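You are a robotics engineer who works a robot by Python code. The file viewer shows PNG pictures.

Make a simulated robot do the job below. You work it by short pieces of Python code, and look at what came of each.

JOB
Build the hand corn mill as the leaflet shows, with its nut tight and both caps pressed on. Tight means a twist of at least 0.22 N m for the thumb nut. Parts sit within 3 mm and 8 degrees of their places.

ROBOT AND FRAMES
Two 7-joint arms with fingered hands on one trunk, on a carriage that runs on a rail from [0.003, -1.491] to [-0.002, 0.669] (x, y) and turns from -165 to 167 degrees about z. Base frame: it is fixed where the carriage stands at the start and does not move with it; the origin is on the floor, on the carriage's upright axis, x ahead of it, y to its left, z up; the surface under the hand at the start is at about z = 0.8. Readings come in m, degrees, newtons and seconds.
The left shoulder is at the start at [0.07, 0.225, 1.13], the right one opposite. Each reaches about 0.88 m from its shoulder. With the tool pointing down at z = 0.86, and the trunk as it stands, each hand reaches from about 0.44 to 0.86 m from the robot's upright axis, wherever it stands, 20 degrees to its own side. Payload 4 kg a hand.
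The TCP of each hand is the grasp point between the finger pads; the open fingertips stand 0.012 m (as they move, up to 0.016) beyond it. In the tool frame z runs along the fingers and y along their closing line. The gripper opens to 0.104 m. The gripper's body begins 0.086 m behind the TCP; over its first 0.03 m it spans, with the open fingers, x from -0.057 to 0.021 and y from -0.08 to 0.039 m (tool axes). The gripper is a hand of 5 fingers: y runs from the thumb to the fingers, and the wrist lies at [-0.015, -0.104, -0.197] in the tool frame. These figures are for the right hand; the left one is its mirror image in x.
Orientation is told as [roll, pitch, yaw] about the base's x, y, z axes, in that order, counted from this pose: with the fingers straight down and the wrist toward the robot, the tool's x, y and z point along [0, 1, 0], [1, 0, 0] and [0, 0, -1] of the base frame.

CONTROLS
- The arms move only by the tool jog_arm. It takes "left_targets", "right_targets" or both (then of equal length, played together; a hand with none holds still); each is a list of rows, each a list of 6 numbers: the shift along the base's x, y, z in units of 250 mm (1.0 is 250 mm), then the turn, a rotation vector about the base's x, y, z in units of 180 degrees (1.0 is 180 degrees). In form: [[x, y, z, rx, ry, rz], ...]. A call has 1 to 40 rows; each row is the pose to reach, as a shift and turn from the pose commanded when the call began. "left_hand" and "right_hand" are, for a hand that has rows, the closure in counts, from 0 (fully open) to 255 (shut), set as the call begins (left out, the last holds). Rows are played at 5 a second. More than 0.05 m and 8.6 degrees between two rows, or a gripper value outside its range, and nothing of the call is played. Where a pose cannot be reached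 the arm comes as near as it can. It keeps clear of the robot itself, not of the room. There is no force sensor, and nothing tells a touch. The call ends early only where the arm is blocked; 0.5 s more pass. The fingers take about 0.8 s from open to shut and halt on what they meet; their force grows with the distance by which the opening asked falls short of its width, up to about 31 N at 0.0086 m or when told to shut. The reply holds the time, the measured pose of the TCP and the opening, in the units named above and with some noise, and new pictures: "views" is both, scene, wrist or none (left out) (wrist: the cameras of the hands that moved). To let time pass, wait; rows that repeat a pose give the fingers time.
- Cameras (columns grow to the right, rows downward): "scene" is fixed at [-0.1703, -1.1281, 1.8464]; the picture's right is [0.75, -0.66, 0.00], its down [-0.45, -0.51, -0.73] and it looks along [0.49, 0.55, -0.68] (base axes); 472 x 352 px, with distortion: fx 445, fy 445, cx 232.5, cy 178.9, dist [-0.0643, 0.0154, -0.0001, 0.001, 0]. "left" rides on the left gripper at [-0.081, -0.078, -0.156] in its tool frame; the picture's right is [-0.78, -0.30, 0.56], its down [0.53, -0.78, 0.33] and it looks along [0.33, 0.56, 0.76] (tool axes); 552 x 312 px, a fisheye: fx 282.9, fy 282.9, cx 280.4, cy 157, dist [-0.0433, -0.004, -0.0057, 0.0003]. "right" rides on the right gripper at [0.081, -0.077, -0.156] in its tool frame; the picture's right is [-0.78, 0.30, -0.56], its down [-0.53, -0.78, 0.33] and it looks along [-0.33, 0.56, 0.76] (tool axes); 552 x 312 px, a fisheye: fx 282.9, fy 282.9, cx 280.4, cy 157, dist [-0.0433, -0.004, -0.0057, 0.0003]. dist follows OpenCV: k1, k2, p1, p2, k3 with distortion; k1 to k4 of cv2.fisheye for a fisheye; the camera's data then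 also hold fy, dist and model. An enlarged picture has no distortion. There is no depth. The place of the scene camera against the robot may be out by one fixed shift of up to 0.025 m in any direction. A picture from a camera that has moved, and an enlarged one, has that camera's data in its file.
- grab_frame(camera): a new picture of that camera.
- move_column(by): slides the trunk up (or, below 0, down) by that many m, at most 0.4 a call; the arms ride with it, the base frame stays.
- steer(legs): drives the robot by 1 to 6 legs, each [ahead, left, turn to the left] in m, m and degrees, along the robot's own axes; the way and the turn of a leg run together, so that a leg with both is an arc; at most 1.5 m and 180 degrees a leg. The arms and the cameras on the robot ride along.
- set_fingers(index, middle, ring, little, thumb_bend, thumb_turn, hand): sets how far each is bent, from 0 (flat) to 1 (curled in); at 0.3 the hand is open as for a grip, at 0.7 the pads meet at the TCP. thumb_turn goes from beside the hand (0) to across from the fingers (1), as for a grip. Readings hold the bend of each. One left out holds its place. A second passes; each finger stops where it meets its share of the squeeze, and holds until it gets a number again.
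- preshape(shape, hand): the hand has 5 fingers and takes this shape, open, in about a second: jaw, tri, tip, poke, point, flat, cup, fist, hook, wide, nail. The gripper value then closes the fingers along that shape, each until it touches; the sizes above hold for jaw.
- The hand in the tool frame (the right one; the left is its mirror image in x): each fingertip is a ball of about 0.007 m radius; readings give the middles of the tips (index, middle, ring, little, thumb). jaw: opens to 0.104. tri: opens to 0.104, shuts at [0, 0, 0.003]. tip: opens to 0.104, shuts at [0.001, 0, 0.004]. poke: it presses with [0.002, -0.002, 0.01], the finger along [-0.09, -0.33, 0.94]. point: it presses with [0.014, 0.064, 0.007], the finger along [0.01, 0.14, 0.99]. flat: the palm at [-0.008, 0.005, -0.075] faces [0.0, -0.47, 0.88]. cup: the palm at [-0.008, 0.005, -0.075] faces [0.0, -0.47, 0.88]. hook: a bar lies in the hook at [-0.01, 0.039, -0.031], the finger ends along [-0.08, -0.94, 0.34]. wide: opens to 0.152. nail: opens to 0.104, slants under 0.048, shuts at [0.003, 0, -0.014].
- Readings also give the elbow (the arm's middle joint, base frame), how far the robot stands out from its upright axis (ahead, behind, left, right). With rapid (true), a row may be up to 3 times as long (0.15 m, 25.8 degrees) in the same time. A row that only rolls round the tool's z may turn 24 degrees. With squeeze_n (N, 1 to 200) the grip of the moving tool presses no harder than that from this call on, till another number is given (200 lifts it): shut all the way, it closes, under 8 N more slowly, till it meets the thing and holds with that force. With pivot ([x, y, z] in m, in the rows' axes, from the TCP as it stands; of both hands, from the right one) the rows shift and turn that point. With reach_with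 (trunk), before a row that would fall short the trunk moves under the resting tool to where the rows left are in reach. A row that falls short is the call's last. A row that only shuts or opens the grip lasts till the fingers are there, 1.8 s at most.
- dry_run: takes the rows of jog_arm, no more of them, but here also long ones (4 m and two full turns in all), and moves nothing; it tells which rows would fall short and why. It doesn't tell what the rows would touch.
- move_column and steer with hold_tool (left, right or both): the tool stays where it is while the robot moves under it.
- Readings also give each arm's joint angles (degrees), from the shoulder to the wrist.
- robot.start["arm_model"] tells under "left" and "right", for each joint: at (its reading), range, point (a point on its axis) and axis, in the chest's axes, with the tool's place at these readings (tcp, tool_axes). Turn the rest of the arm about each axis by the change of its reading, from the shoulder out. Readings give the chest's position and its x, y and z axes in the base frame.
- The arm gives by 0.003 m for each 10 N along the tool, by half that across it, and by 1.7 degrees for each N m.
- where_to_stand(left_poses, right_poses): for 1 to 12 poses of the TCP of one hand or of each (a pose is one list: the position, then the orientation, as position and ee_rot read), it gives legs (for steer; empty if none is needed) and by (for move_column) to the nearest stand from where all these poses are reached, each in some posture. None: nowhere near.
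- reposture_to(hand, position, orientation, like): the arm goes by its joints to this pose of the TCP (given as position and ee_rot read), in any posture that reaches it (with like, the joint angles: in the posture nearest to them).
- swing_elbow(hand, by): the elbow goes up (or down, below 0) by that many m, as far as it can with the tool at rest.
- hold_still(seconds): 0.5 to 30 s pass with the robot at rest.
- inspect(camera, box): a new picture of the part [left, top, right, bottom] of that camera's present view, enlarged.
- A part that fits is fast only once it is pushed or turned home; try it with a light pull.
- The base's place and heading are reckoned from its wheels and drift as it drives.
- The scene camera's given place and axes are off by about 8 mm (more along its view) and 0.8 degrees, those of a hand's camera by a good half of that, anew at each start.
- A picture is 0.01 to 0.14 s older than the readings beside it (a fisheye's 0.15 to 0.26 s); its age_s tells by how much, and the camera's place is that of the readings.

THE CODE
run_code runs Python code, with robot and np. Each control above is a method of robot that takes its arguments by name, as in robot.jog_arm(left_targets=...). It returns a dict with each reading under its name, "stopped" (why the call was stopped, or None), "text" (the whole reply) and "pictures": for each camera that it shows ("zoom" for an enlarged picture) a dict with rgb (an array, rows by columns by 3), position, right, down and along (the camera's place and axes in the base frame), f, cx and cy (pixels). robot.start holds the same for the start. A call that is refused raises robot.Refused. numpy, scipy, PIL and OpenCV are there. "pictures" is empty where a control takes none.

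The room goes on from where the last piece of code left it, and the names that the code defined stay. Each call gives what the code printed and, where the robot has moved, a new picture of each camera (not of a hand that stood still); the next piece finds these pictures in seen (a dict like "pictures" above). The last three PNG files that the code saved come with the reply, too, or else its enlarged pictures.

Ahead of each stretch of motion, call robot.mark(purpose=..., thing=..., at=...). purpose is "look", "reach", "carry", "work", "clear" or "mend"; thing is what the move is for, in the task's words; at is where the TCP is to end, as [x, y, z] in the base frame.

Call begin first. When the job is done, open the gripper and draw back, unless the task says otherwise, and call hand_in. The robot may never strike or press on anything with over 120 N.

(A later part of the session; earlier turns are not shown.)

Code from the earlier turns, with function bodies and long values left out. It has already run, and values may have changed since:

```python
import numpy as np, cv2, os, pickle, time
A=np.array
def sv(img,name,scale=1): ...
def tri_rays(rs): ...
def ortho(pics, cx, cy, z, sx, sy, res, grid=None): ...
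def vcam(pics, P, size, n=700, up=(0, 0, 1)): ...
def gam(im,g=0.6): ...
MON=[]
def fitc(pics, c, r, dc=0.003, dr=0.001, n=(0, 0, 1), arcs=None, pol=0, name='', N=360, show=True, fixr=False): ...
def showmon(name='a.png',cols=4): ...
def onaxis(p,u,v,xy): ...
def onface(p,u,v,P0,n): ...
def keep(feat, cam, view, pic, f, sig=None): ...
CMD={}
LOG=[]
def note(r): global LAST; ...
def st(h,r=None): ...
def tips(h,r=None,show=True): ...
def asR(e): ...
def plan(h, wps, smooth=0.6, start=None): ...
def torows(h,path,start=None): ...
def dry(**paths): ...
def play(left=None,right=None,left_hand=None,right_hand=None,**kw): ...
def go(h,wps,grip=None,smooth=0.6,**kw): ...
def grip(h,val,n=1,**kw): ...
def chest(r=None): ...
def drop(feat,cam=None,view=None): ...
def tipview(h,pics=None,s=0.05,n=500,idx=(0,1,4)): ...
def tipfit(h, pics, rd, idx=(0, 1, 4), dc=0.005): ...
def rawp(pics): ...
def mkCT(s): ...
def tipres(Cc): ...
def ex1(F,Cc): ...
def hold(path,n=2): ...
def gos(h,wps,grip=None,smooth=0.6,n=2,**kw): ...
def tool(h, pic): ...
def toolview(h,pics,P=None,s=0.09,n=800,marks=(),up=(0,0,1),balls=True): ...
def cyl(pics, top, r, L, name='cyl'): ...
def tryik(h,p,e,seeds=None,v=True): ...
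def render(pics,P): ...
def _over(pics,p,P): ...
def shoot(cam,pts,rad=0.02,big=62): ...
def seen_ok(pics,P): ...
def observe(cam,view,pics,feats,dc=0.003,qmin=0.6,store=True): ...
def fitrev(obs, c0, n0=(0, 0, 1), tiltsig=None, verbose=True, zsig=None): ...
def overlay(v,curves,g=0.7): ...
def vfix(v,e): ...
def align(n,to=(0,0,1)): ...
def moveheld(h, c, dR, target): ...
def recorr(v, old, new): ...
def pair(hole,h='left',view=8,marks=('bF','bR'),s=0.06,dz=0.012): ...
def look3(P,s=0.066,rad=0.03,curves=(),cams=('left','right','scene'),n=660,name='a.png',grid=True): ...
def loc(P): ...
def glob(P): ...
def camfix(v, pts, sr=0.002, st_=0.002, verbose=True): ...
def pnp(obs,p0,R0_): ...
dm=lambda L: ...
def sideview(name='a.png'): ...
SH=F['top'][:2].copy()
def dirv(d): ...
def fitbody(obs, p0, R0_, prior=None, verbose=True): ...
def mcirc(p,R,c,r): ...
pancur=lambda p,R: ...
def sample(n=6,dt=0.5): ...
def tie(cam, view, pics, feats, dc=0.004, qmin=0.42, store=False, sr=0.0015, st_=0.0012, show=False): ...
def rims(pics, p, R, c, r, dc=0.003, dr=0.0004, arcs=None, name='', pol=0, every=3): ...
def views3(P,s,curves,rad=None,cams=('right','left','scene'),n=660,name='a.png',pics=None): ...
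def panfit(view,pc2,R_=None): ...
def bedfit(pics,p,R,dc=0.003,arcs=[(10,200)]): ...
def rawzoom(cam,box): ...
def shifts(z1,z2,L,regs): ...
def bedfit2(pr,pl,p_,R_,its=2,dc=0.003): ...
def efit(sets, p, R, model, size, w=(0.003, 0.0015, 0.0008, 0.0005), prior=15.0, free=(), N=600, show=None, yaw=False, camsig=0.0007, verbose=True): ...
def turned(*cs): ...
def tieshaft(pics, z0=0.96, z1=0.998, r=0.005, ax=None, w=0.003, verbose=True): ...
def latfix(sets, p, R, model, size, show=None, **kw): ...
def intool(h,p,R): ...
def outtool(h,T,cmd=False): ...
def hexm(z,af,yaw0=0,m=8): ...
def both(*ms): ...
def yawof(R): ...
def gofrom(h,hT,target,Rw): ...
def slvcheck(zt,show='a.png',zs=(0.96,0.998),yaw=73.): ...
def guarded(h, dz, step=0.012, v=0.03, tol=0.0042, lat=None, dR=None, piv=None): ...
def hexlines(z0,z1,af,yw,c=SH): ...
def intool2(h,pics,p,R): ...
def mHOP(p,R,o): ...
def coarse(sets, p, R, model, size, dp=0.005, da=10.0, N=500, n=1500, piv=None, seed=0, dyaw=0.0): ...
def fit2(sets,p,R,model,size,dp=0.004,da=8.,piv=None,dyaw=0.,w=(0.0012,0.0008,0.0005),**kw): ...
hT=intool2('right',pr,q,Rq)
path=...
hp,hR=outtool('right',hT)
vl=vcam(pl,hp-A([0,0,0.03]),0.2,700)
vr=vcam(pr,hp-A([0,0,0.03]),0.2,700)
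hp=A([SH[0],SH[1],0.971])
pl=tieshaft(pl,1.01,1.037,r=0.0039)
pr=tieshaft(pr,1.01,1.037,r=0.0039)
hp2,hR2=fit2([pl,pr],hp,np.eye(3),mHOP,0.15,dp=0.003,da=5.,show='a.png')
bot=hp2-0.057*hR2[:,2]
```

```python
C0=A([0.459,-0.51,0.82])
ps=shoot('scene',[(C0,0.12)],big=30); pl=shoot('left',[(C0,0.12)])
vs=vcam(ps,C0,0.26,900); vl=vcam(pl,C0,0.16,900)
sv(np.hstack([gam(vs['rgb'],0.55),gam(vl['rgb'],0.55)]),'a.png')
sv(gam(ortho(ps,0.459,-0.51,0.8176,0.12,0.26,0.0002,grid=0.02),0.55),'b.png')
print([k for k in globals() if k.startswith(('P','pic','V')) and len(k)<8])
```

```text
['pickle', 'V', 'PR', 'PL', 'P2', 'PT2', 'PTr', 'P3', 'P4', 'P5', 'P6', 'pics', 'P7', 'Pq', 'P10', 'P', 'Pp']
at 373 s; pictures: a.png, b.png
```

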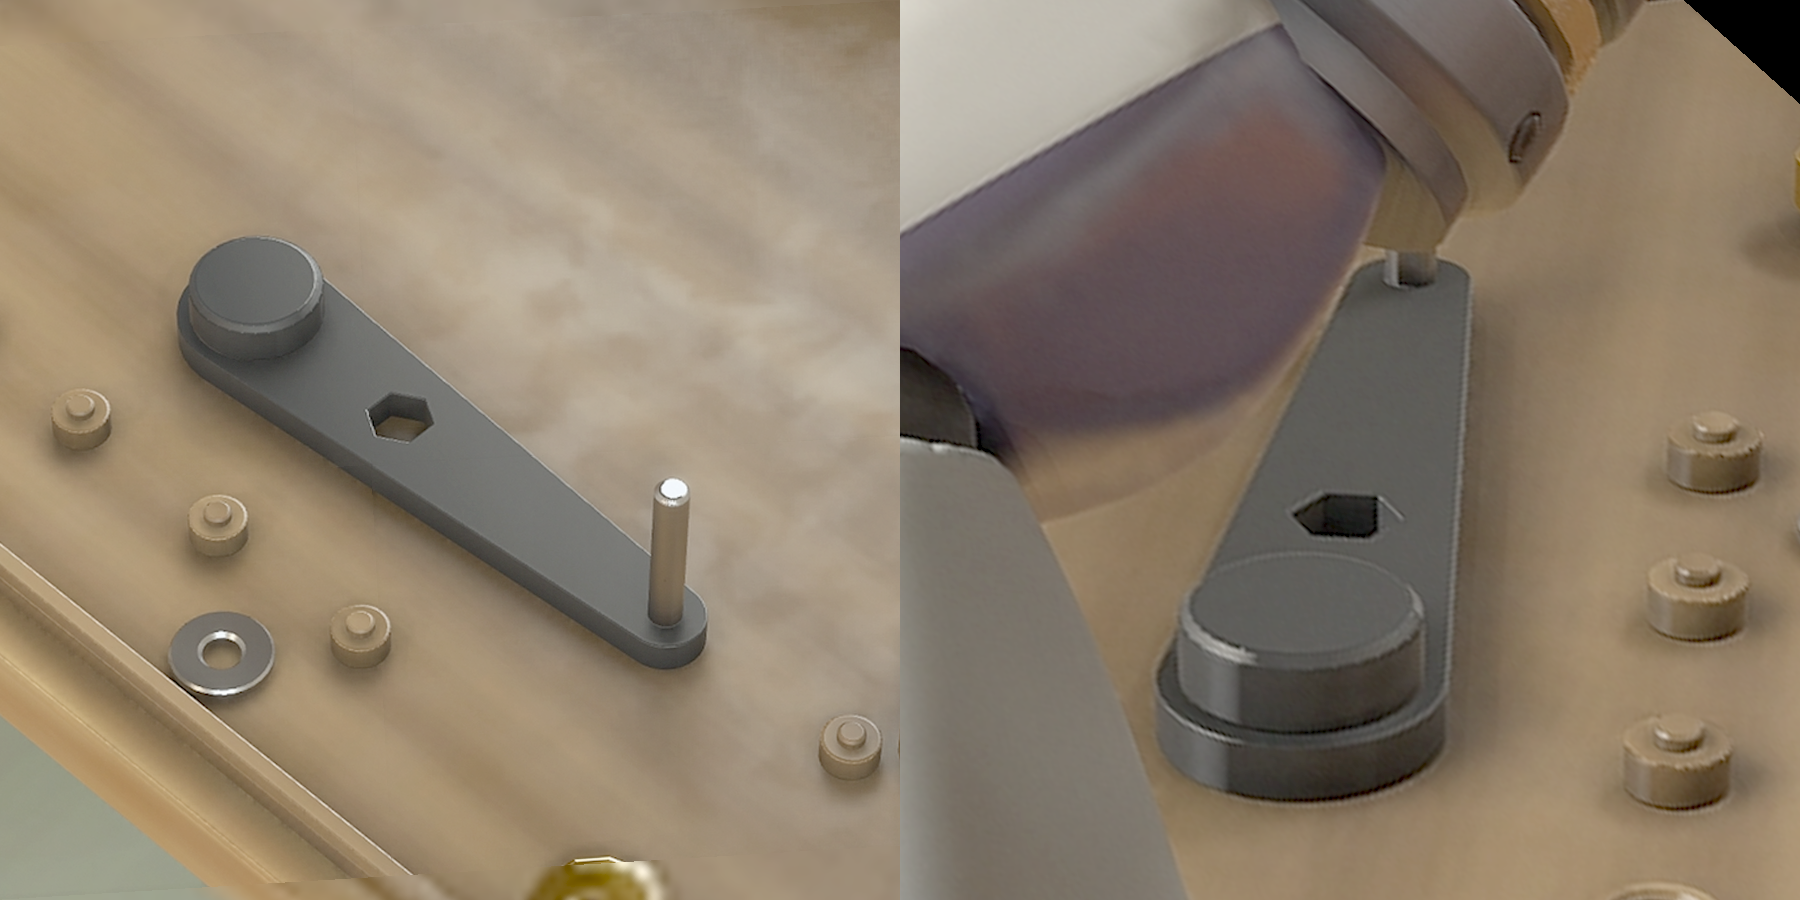

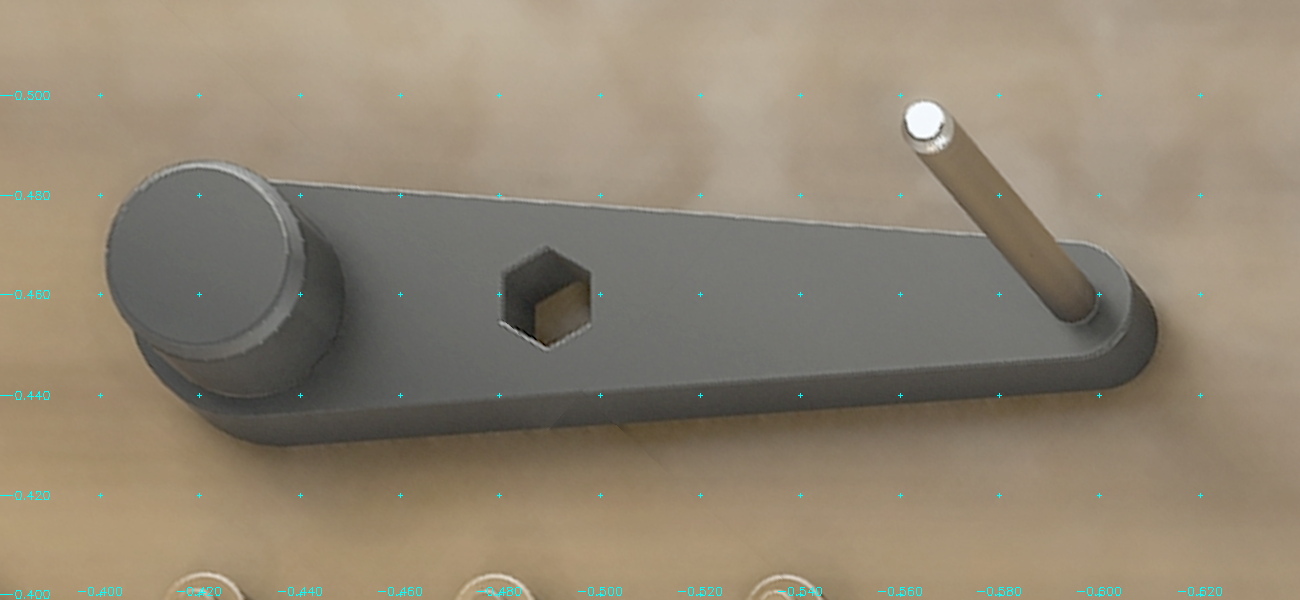

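```python
for h in ('right','left'):
    seenk=set()
    for r in LOG:
        if r.get(h+'_shape') in ('tri','jaw'):
            k=(r[h+'_shape'],round(r[h+'_opening']/0.002))
            if k in seenk or r[h+'_opening']>0.075: continue
            seenk.add(k); T=A(r[h+'_fingertips'])*1000
            print(h,r['time'],r[h+'_shape'],r[h+'_opening'],r[h+'_bend'],T[[0,1,2,4]].round(1).tolist())
p0=CMD['right']
for rl in (0,5):
    wps=[(p0[0]+A([0,-0.02,0.06]),None,0.1),((0.46,-0.15,1.05),(15,0,10),0.2),((0.459,-0.485,0.90),(rl,0,0),0.2),((0.459,-0.485,0.822),None,0.1),((0.459,-0.485,0.90),None,0.1),((0.455,-0.2,1.06),(rl,0,7.5),0.2),((0.45,0.037,1.06),None,0.2),((0.45,0.037,0.987),None,0.1)]
    dry(right=plan('right',wps))
```

```text
right 105.2 tri 0.0244 [0.61, 0.61, 0.95, 0.96, 0.6, 1.0] [[8.2, 19.0, 4.0], [-9.0, 18.6, 4.2], [-24.7, -6.9, -54.5], [0.2, -20.0, 3.3]]
right 107.0 tri 0.0002 [0.7, 0.71, 0.98, 0.99, 0.68, 1.0] [[9.2, 4.6, 4.3], [-9.0, 5.3, 2.8], [-24.7, -6.5, -58.1], [0.3, -7.7, 2.2]]
right 134.7 tri 0.0142 [0.65, 0.65, 0.95, 0.96, 0.64, 1.0] [[8.6, 13.9, 3.7], [-8.8, 14.2, 3.7], [-25.0, -7.2, -55.3], [1.1, -14.4, 3.2]]
right 268.7 tri 0.0513 [0.5, 0.5, 0.95, 0.96, 0.52, 1.0] [[8.2, 32.9, 4.2], [-7.5, 33.5, 3.9], [-24.5, -6.5, -55.4], [0.8, -34.5, 3.0]]
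right 273.9 tri 0.0229 [0.62, 0.63, 1.0, 1.0, 0.62, 1.0] [[8.8, 18.0, 2.5], [-7.4, 16.7, 3.5], [-24.5, -3.9, -64.7], [-0.5, -16.5, 2.3]]
right 293.4 tri 0.019 [0.6, 0.64, 0.96, 0.97, 0.62, 0.98] [[9.2, 19.0, 4.5], [-8.7, 16.2, 4.3], [-25.3, -7.7, -57.4], [7.8, -7.0, -0.1]]
left 12.6 tri 0.0419 [0.54, 0.54, 0.95, 0.96, 0.54, 1.0] [[-8.4, 27.7, 4.6], [8.0, 29.5, 3.2], [26.1, -6.4, -55.6], [-0.1, -28.6, 2.6]]
left 17.7 tri 0.003 [0.71, 0.66, 0.98, 0.99, 0.72, 1.0] [[-8.0, 3.7, 2.7], [8.3, 12.5, 3.4], [25.0, -7.2, -58.9], [-1.7, -4.7, 2.3]]
left 29.7 tri 0.002 [0.72, 0.67, 1.0, 1.0, 0.71, 1.0] [[-8.5, 2.0, 2.1], [9.0, 10.7, 3.9], [25.0, -3.9, -66.3], [-0.4, -6.0, 1.8]]
left 91.5 tri 0.024 [0.66, 0.67, 0.97, 0.98, 0.59, 1.0] [[-8.2, 13.6, 3.7], [8.8, 12.9, 2.9], [24.9, -7.5, -58.0], [-0.9, -14.8, 0.0]]
left 93.5 tri 0.0138 [0.65, 0.67, 1.0, 1.0, 0.62, 1.0] [[-8.3, 11.5, 4.2], [9.8, 11.4, 3.9], [24.8, -4.3, -64.4], [-1.0, -12.9, 0.0]]
left 100.1 tri 0.0517 [0.5, 0.5, 0.95, 0.96, 0.5, 1.0] [[-9.5, 33.2, 3.3], [8.3, 33.4, 4.1], [25.4, -7.6, -56.8], [-0.2, -33.6, 3.2]]
left 293.4 tri 0.0465 [0.52, 0.52, 0.95, 0.96, 0.52, 1.0] [[-8.5, 30.0, 4.9], [9.5, 29.6, 4.4], [24.7, -7.9, -55.4], [-0.4, -31.1, 2.7]]
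left 298.9 tri 0.0207 [0.63, 0.65, 1.0, 1.0, 0.61, 1.0] [[-7.9, 16.4, 3.6], [10.2, 14.6, 3.4], [25.0, -4.3, -66.2], [0.3, -17.6, 1.6]]
left 302.8 tri 0.0212 [0.63, 0.64, 1.0, 1.0, 0.62, 1.0] [[-9.5, 16.6, 3.8], [9.0, 15.7, 2.6], [25.0, -4.3, -66.2], [-1.1, -19.0, 2.1]]
dry right 40 every row is in reach
dry right 40 every row is in reach
at 373 s; pictures: scene
```

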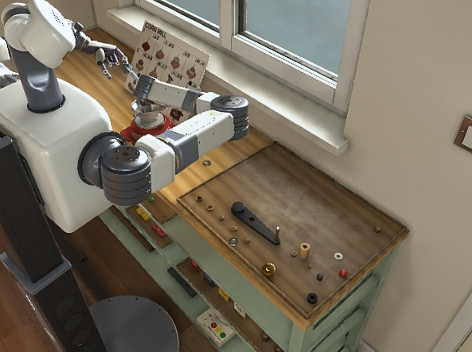

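```python
p0,R0_=CMD['right']
robot.mark(purpose='clear',thing='hopper',at=(p0+A([0.016,-0.075,0.05])).round(4).tolist())
note(robot.set_fingers(index=0.22,middle=0.23,thumb_bend=0.18,hand='right')); tips('right')
full=plan('right',[(p0+A([0.005,-0.02,0.025]),None,0.1),(p0+A([0.016,-0.075,0.05]),(27,0,13),0.18),((0.462,-0.33,0.97),(8,-1,4),0.23),((0.459,-0.485,0.885),(0,-1.3,0),0.2),((0.459,-0.485,0.862),None,0.08)])
k=next(i for i,(p,R) in enumerate(full) if p[1]<-0.06); print(k,len(full))
play(right=full[:k+1],squeeze_n=200)
robot.mark(purpose='reach',thing='crank',at=[0.459,-0.485,0.819])
play(right=hold(full[k+1:],2),right_hand=125); tips('right')
C0=A([0.459,-0.50,0.817])
pr=shoot('right',[(C0,0.11)]); pl=shoot('left',[(C0,0.10),(A([SH[0],SH[1],0.95]),0.07)]); ps=shoot('scene',[(C0,0.11)],big=30)
sv(np.hstack([gam(vcam(pr,C0,0.24,800)['rgb'],0.6),gam(vcam(pl,A([SH[0],SH[1],0.95]),0.2,800)['rgb'],0.7)]),'a.png')
sv(gam(ortho(pr,0.459,-0.51,0.8176,0.12,0.26,0.0002,grid=0.02),0.55),'b.png')
```

```text
right fingers bend [0.28, 0.24, 1.0, 1.0, 0.23, 0.99] tips mm [[9.3, 60.1, 1.3], [-7.6, 70.0, 2.9], [-25.1, -3.9, -66.6], [-37.4, -6.3, -71.5], [-2.8, -68.8, -1.9]]
5 19
right t 375.9 [0.4657, -0.0905, 1.0099] [24.1, -0.1, 11.5] open 0.124 off mm [-0.5  0.6  1.5] deg [ 0.2 -0.1  0. ] q [92.2, 16.0, -98.4, 112.4, 46.9, -66.7, 112.7] elbow [0.4405, -0.5169, 1.23] chest z 1.2194
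right t 378.9 [0.459, -0.4859, 0.8614] [0.0, -1.3, 0.0] open 0.0519 off mm [ 0.  -0.9 -0.6] deg [0. 0. 0.] q [86.5, 69.3, -123.3, 133.6, 19.5, -64.0, 97.6] elbow [0.2789, -0.7788, 1.2004] chest z 1.2172
right tri bend [0.5, 0.5, 0.95, 0.96, 0.5, 1.0] tips mm [[8.6, 33.2, 4.0], [-8.5, 33.5, 3.4], [-24.9, -7.0, -55.5], [-35.2, -8.0, -61.6], [-0.6, -34.4, 2.9]]
at 379 s; pictures: scene, right, a.png, b.png
```

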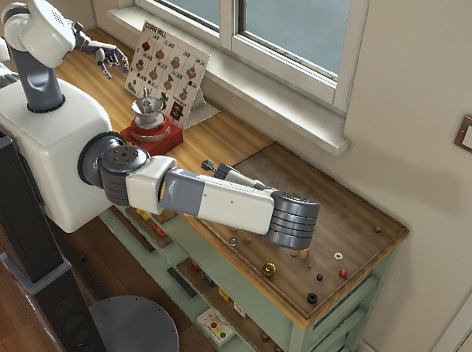

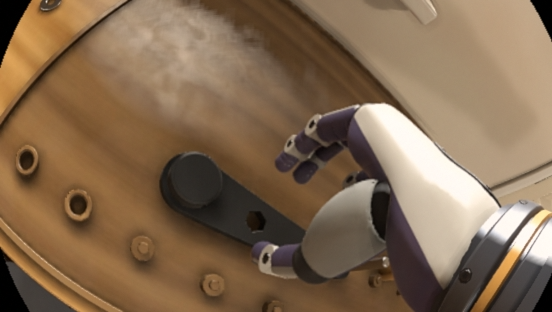

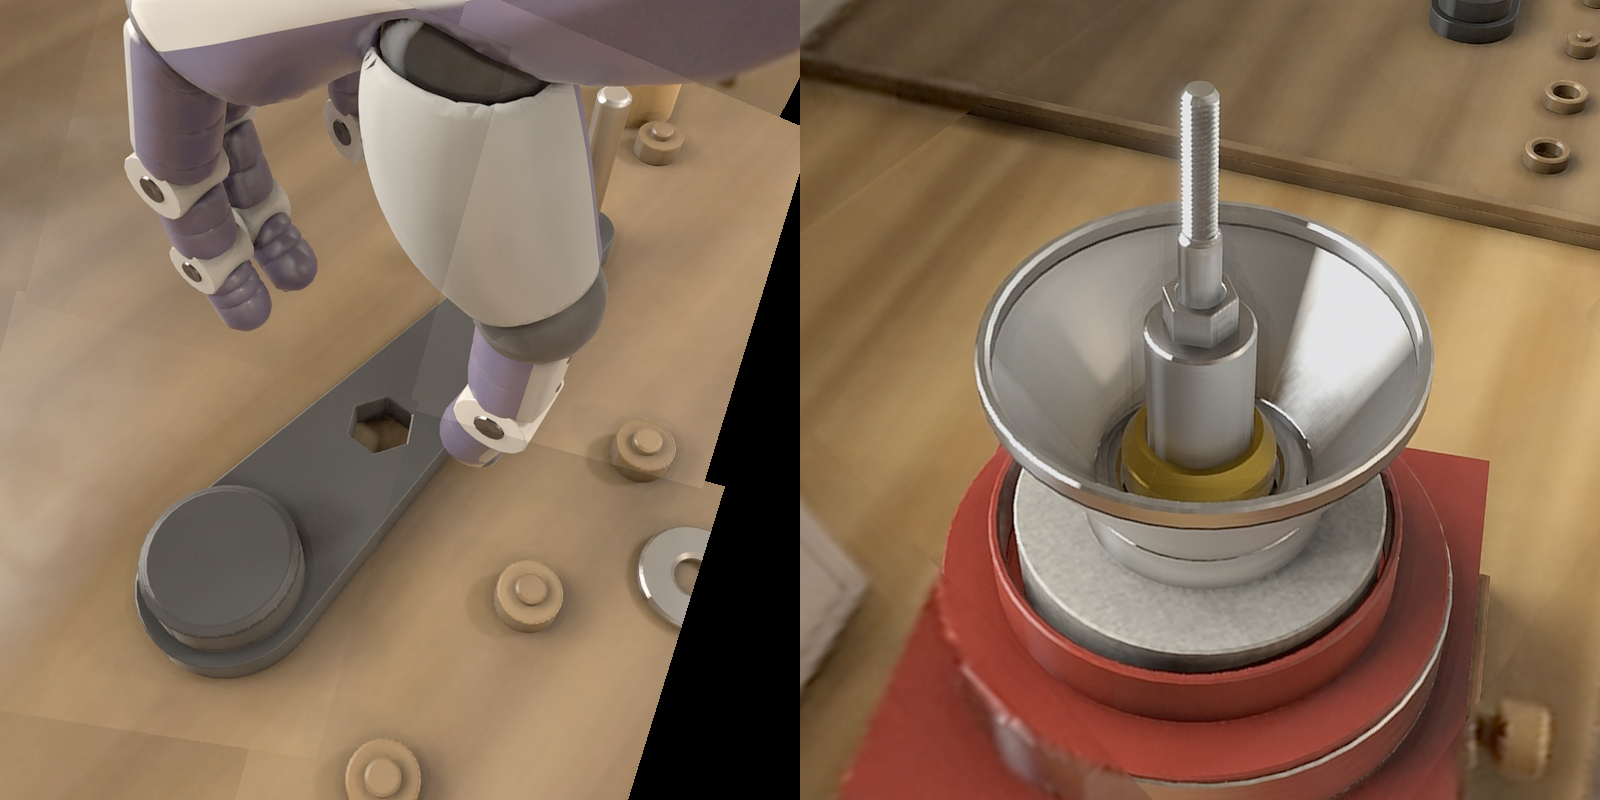

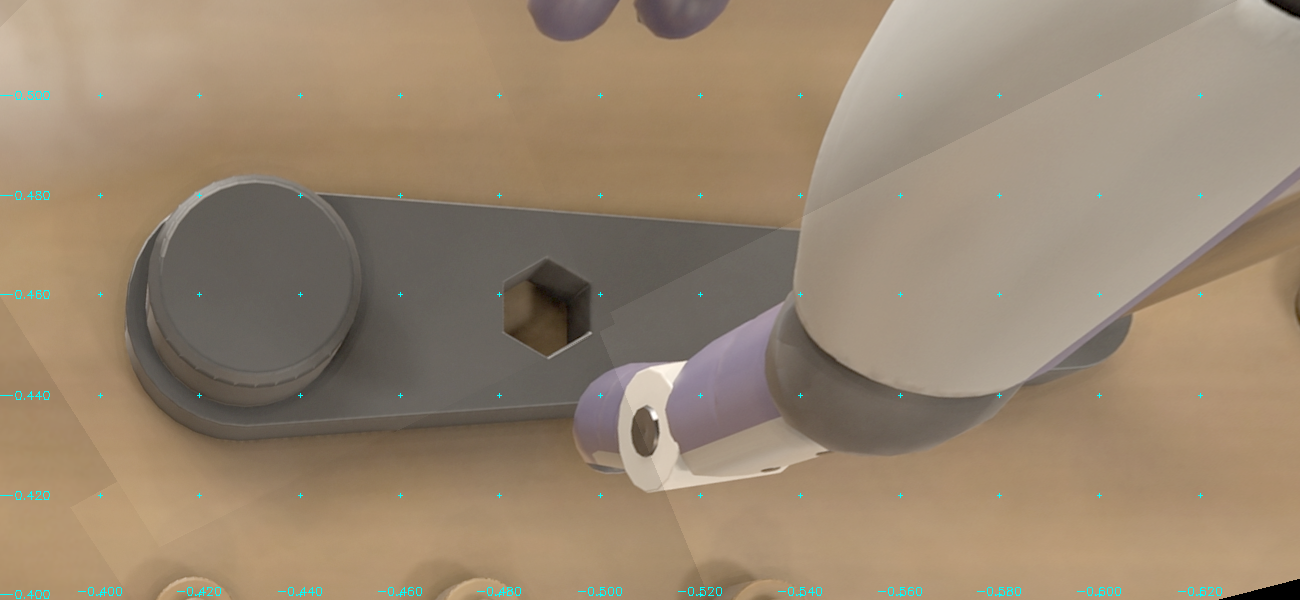

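```python
src='''
CK=dict(yb=0.0605,rb=0.0237,ys=-0.1055,rs=0.0115,t=0.009,rc=0.0198,hc=0.014,hs=0.047,af=0.0175)
def mCK(p,R,o,far=True):
    k=CK; d=(o-p)@R; out=hexm(0,k['af'])(p,R,o); al=np.arcsin((k['rb']-k['rs'])/(k['yb']-k['ys']))
    for s in (1,-1):
        a=A([s*k['rb']*np.cos(al),k['yb']-k['rb']*np.sin(al),0]); b=A([s*k['rs']*np.cos(al),k['ys']-k['rs']*np.sin(al),0])
        t=np.linspace(0.1,1.0 if far else 0.5,40 if far else 22)[:,None]; L=(1-t)*a+t*b; out.append(p+L@R.T)
        if s*d[0]>0.03: out.append(p+(L-A([0,0,k['t']]))@R.T)
    out+=turned((k['hc'],k['rc']-0.0013,'all'),(0,k['rc'],(-60,60)))(p+R@A([0,k['yb'],0]),R,o)
    if far:
        out+=turned(('side',0.003,k['hs']-0.003,0.004,0.004),(k['hs'],0.003,'all'))(p+R@A([0,k['ys'],0]),R,o)
    if d[1]>0:
        a=np.radians(np.arange(20,161,5.)); out.append(p+np.c_[k['rb']*np.cos(a),k['yb']+k['rb']*np.sin(a),0*a]@R.T)
    return out
def mCKn(p,R,o): return mCK(p,R,o,False)
'''
open('/workdir/lib18.py','w').write(src); exec(src)
cp,cR=efit([pr,ps],A([0.4575,-0.4895,0.8176]),np.eye(3),mCK,0.25,w=(0.002,0.0012,0.0008,0.0005),prior=0.1,N=1000,show='a.png',yaw=True,camsig=0.002)
```

```text
efit p [ 0.4573 -0.4895  0.8178] rpy [-0.   0.1 -0.1] axis [0.002 0.    1.   ] sd [0.1 0.1 0.1] [0.1 0.1 0. ] cam shift mm [[0.5, 1.2]] n 311
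at 379 s; pictures: a.png
```

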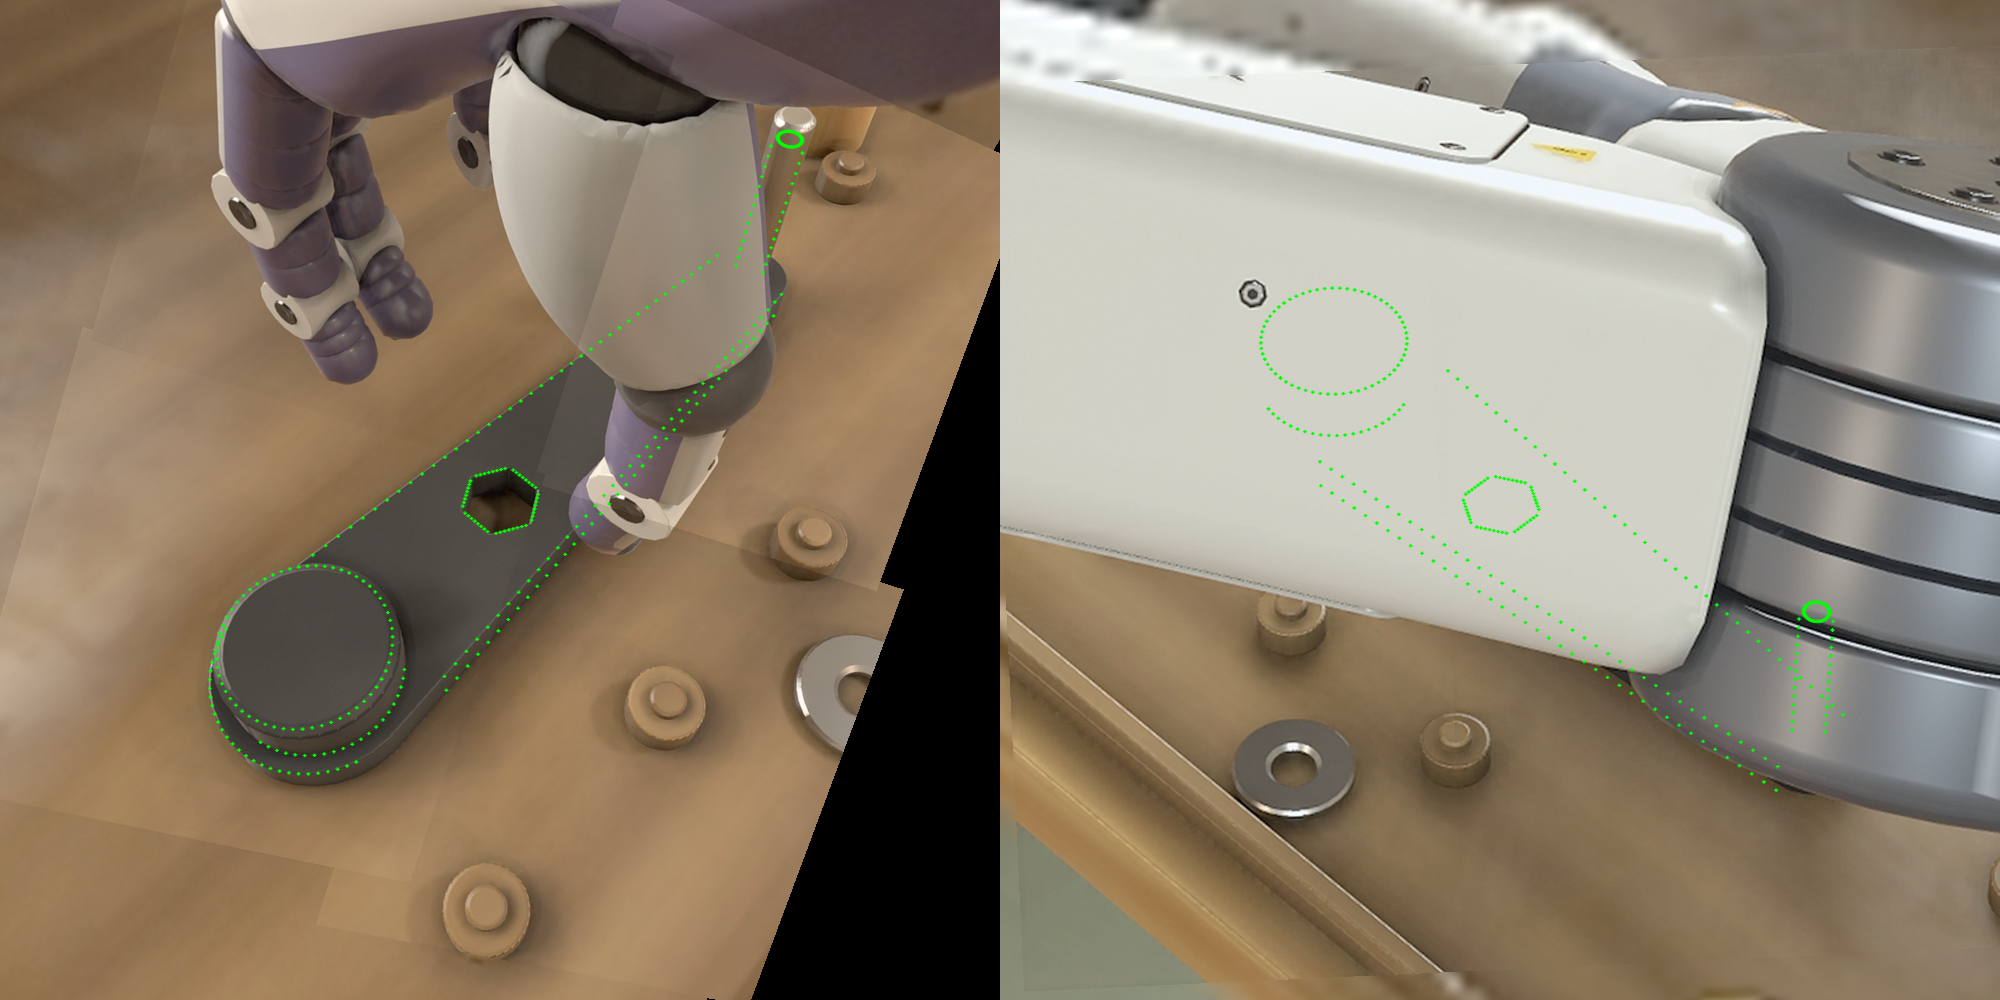

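```python
vsCK=vs
vr=vcam(pr,cp,0.25,1000)
a=fitc(pr,cp+A([0,0.0605,0.012]),0.0185,0.003,0.001,name='cw r'); b=fitc([vsCK],cp+A([0,0.0605,0.012]),0.0185,0.004,0.001,name='cw s')
print(a['c'],a['r'],b['c'],b['r'],tri_rays([(a['o'],a['d']),(b['o'],b['d'])]))
a=fitc(pr,cp+A([0,-0.1055,0.052]),0.003,0.004,0.0006,name='st r'); b=fitc([vsCK],cp+A([0,-0.1055,0.052]),0.003,0.004,0.0006,name='st s')
print(a['c'],a['r'],b['c'],b['r'],tri_rays([(a['o'],a['d']),(b['o'],b['d'])]))
showmon('b.png')
CK.update(hc=0.0122,hs=0.052)
cp,cR=efit([pr,[vsCK]],cp,np.eye(3),mCK,0.25,w=(0.002,0.0012,0.0008,0.0005),prior=0.1,N=1000,show='a.png',yaw=True,camsig=0.002)
```

```text
[ 0.4582 -0.4294  0.8298] 0.017630551583302026 [ 0.4592 -0.4295  0.8298] 0.019638137456889478 (array([ 0.4586, -0.4296,  0.8298]), [np.float64(0.46), np.float64(0.46)])
[ 0.4582 -0.5973  0.8698] 0.0035558509275948748 [ 0.4605 -0.5939  0.8698] 0.003534219546481086 (array([ 0.4581, -0.5953,  0.8718]), [np.float64(0.9), np.float64(0.9)])
efit p [ 0.457  -0.4895  0.8175] rpy [ 0.1 -0.3 -0.2] axis [-0.005 -0.001  1.   ] sd [0.  0.  0.1] [0.  0.1 0. ] cam shift mm [[1.0, -1.2]] n 540
at 379 s; pictures: b.png, a.png
```

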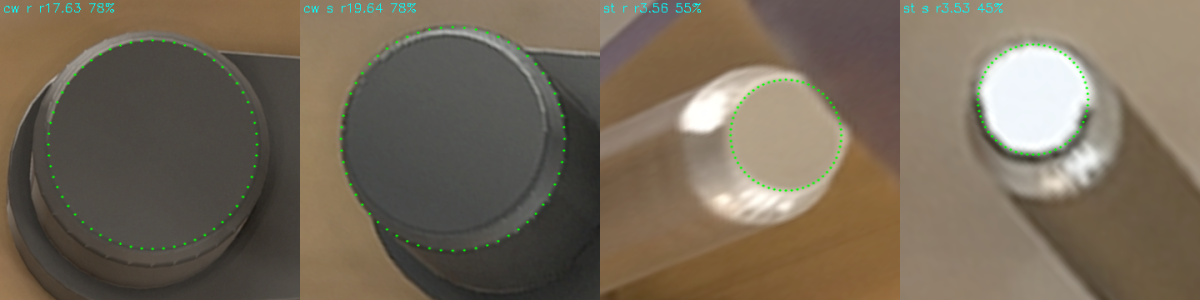

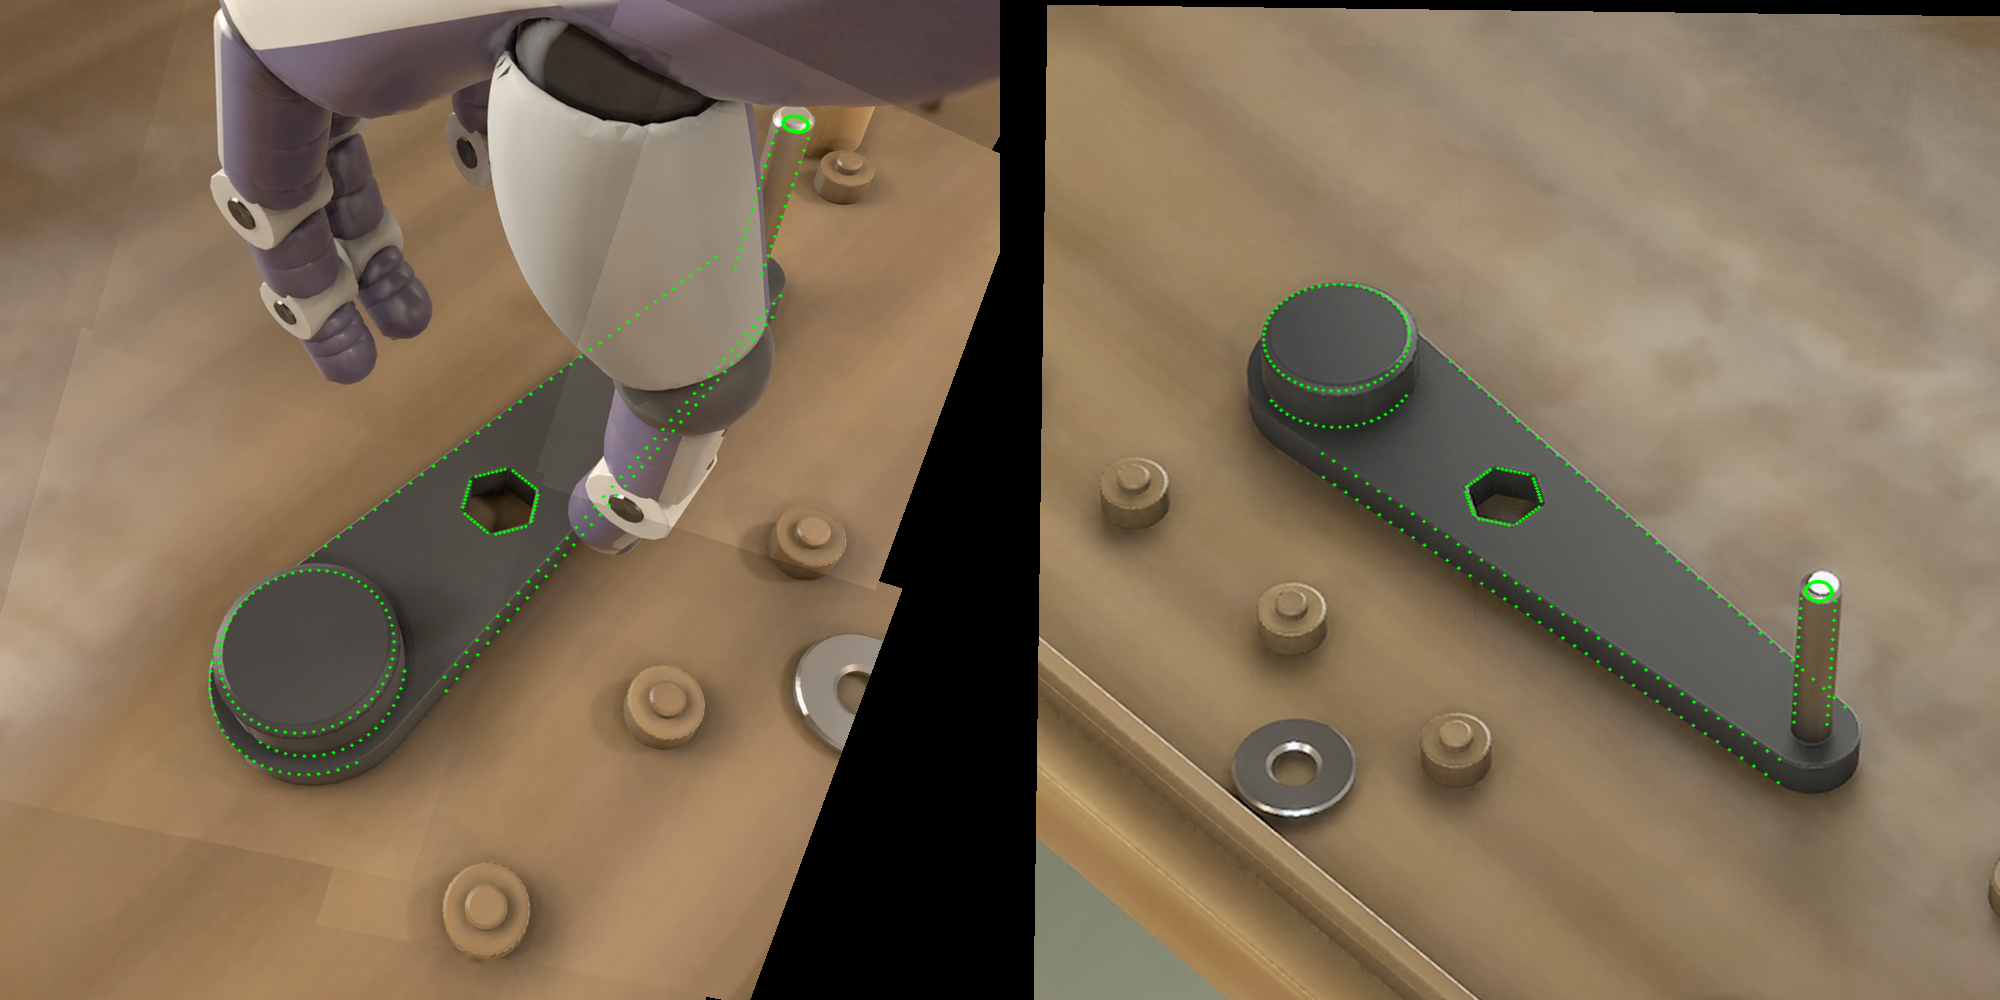

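```python
src=open('/workdir/lib18.py').read().replace("hc=0.014,hs=0.047","hc=0.0135,hs=0.054").replace("k['rc']-0.0013","k['rc']-0.0022").replace("0.004,0.004),(k['hs'],0.003,'all')","0.005,0.005),(k['hs'],0.0035,'all')").replace("t=0.009","t=0.0096")
open('/workdir/lib18.py','w').write(src); exec(src)
cp,cR=efit([pr,[vsCK]],cp,np.eye(3),mCK,0.25,w=(0.0012,0.0008,0.0005),prior=0.1,N=1000,yaw=True,camsig=0.002)
pt_,Rt_=tool('right',pr[0]); print('tool at picture',pt_,'cmd',CMD['right'][0])
gos('right',[((0.4578,-0.4872,0.832),None,0.08),((0.4578,-0.4872,0.8186),None,0.03)],n=2); tips('right')
pr=shoot('right',[(cp,0.05)]); pl=shoot('left',[(cp,0.05)])
sv(np.hstack([gam(vcam(pr,cp,0.1,800)['rgb'],0.6),gam(vcam(pl,cp,0.1,800)['rgb'],0.6)]),'a.png')
```

```text
efit p [ 0.4573 -0.4897  0.8175] rpy [ 0.   0.1 -0. ] axis [ 0.002 -0.001  1.   ] sd [0.  0.  0.1] [0.  0.1 0. ] cam shift mm [[0.9, -1.0]] n 619
tool at picture [ 0.4581 -0.4846  0.8612] cmd [ 0.459 -0.485  0.862]
right t 381.1 [0.4582, -0.4877, 0.8203] [0.0, -1.2, 0.0] open 0.0519 off mm [ 0.4 -0.5  1.7] deg [0.  0.1 0. ] q [79.2, 66.8, -123.0, 128.9, 12.8, -61.7, 101.7] elbow [0.2841, -0.773, 1.1795] chest z 1.2179
right tri bend [0.5, 0.5, 0.95, 0.96, 0.51, 1.0] tips mm [[8.6, 33.2, 4.0], [-8.5, 33.5, 3.4], [-24.9, -7.0, -55.5], [-35.2, -8.0, -61.6], [-1.5, -35.0, 3.0]]
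at 381 s; pictures: scene, right, a.png
```

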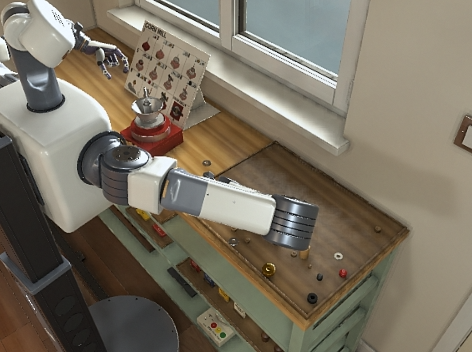

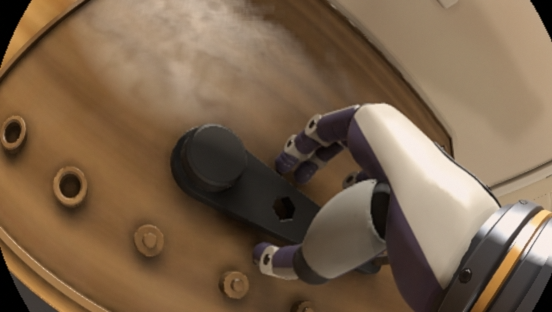

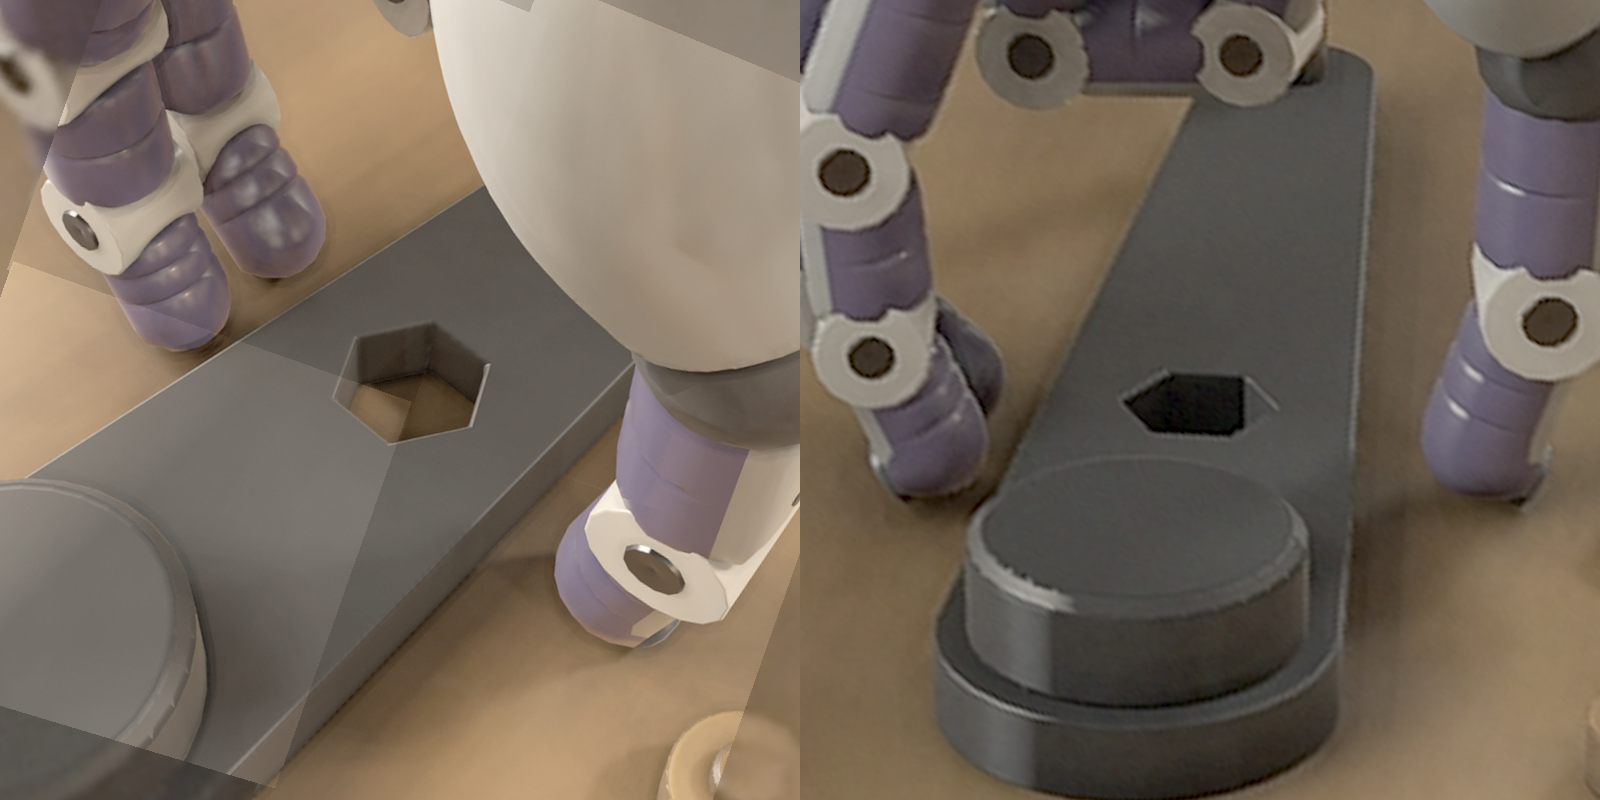

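```python
grip('right',255,n=8,squeeze_n=14)
pr=shoot('right',[(cp,0.05),(cp+A([0,0.05,0]),0.04)]); pl=shoot('left',[(cp,0.05)])
sv(np.hstack([gam(vcam(pr,cp,0.1,800)['rgb'],0.6),gam(vcam(pl,cp,0.1,800)['rgb'],0.6)]),'a.png')
cp2,cR2=efit([pr],cp,np.eye(3),mCKn,0.2,w=(0.002,0.0012,0.0008,0.0005),prior=1,N=1000,show='b.png',yaw=True)
hT=intool2('right',pr,cp2,cR2); print(hT[0]); T=tips('right')
print('tips in crank frame',((T[[0,1,4]]-hT[0])@hT[1]*1000).round(1))
```

```text
right t 383.9 [0.4569, -0.4867, 0.8203] [0.1, -1.2, 0.1] open 0.0356 off mm [-0.9  0.5  1.7] deg [0.1 0.1 0.1] q [79.1, 66.8, -123.0, 128.9, 12.6, -61.7, 101.8] elbow [0.2876, -0.7712, 1.176] chest z 1.2178
right tri bend [0.58, 0.59, 1.0, 1.0, 0.55, 1.0] tips mm [[7.5, 23.3, 3.8], [-8.9, 22.4, 3.1], [-25.3, -4.4, -66.4], [-37.0, -4.9, -69.7], [0.4, -27.9, 2.8]]
efit p [ 0.4577 -0.4906  0.8165] rpy [-2.5  1.  -0.4] axis [0.018 0.044 0.999] sd [0.1 0.1 0.2] [0.2 0.4 0.2] cam shift mm [] n 106
[-0.0038  0.001   0.0036]
right tri bend [0.58, 0.59, 1.0, 1.0, 0.55, 1.0] tips mm [[7.5, 23.3, 3.8], [-8.9, 22.4, 3.1], [-25.3, -4.4, -66.4], [-37.0, -4.9, -69.7], [0.4, -27.9, 2.8]]
tips in crank frame [[ 22.1  11.5   1.2]
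 [ 21.4  -4.9   1.1]
 [-29.    4.   -0.1]]
at 384 s; pictures: scene, right, a.png, b.png
```

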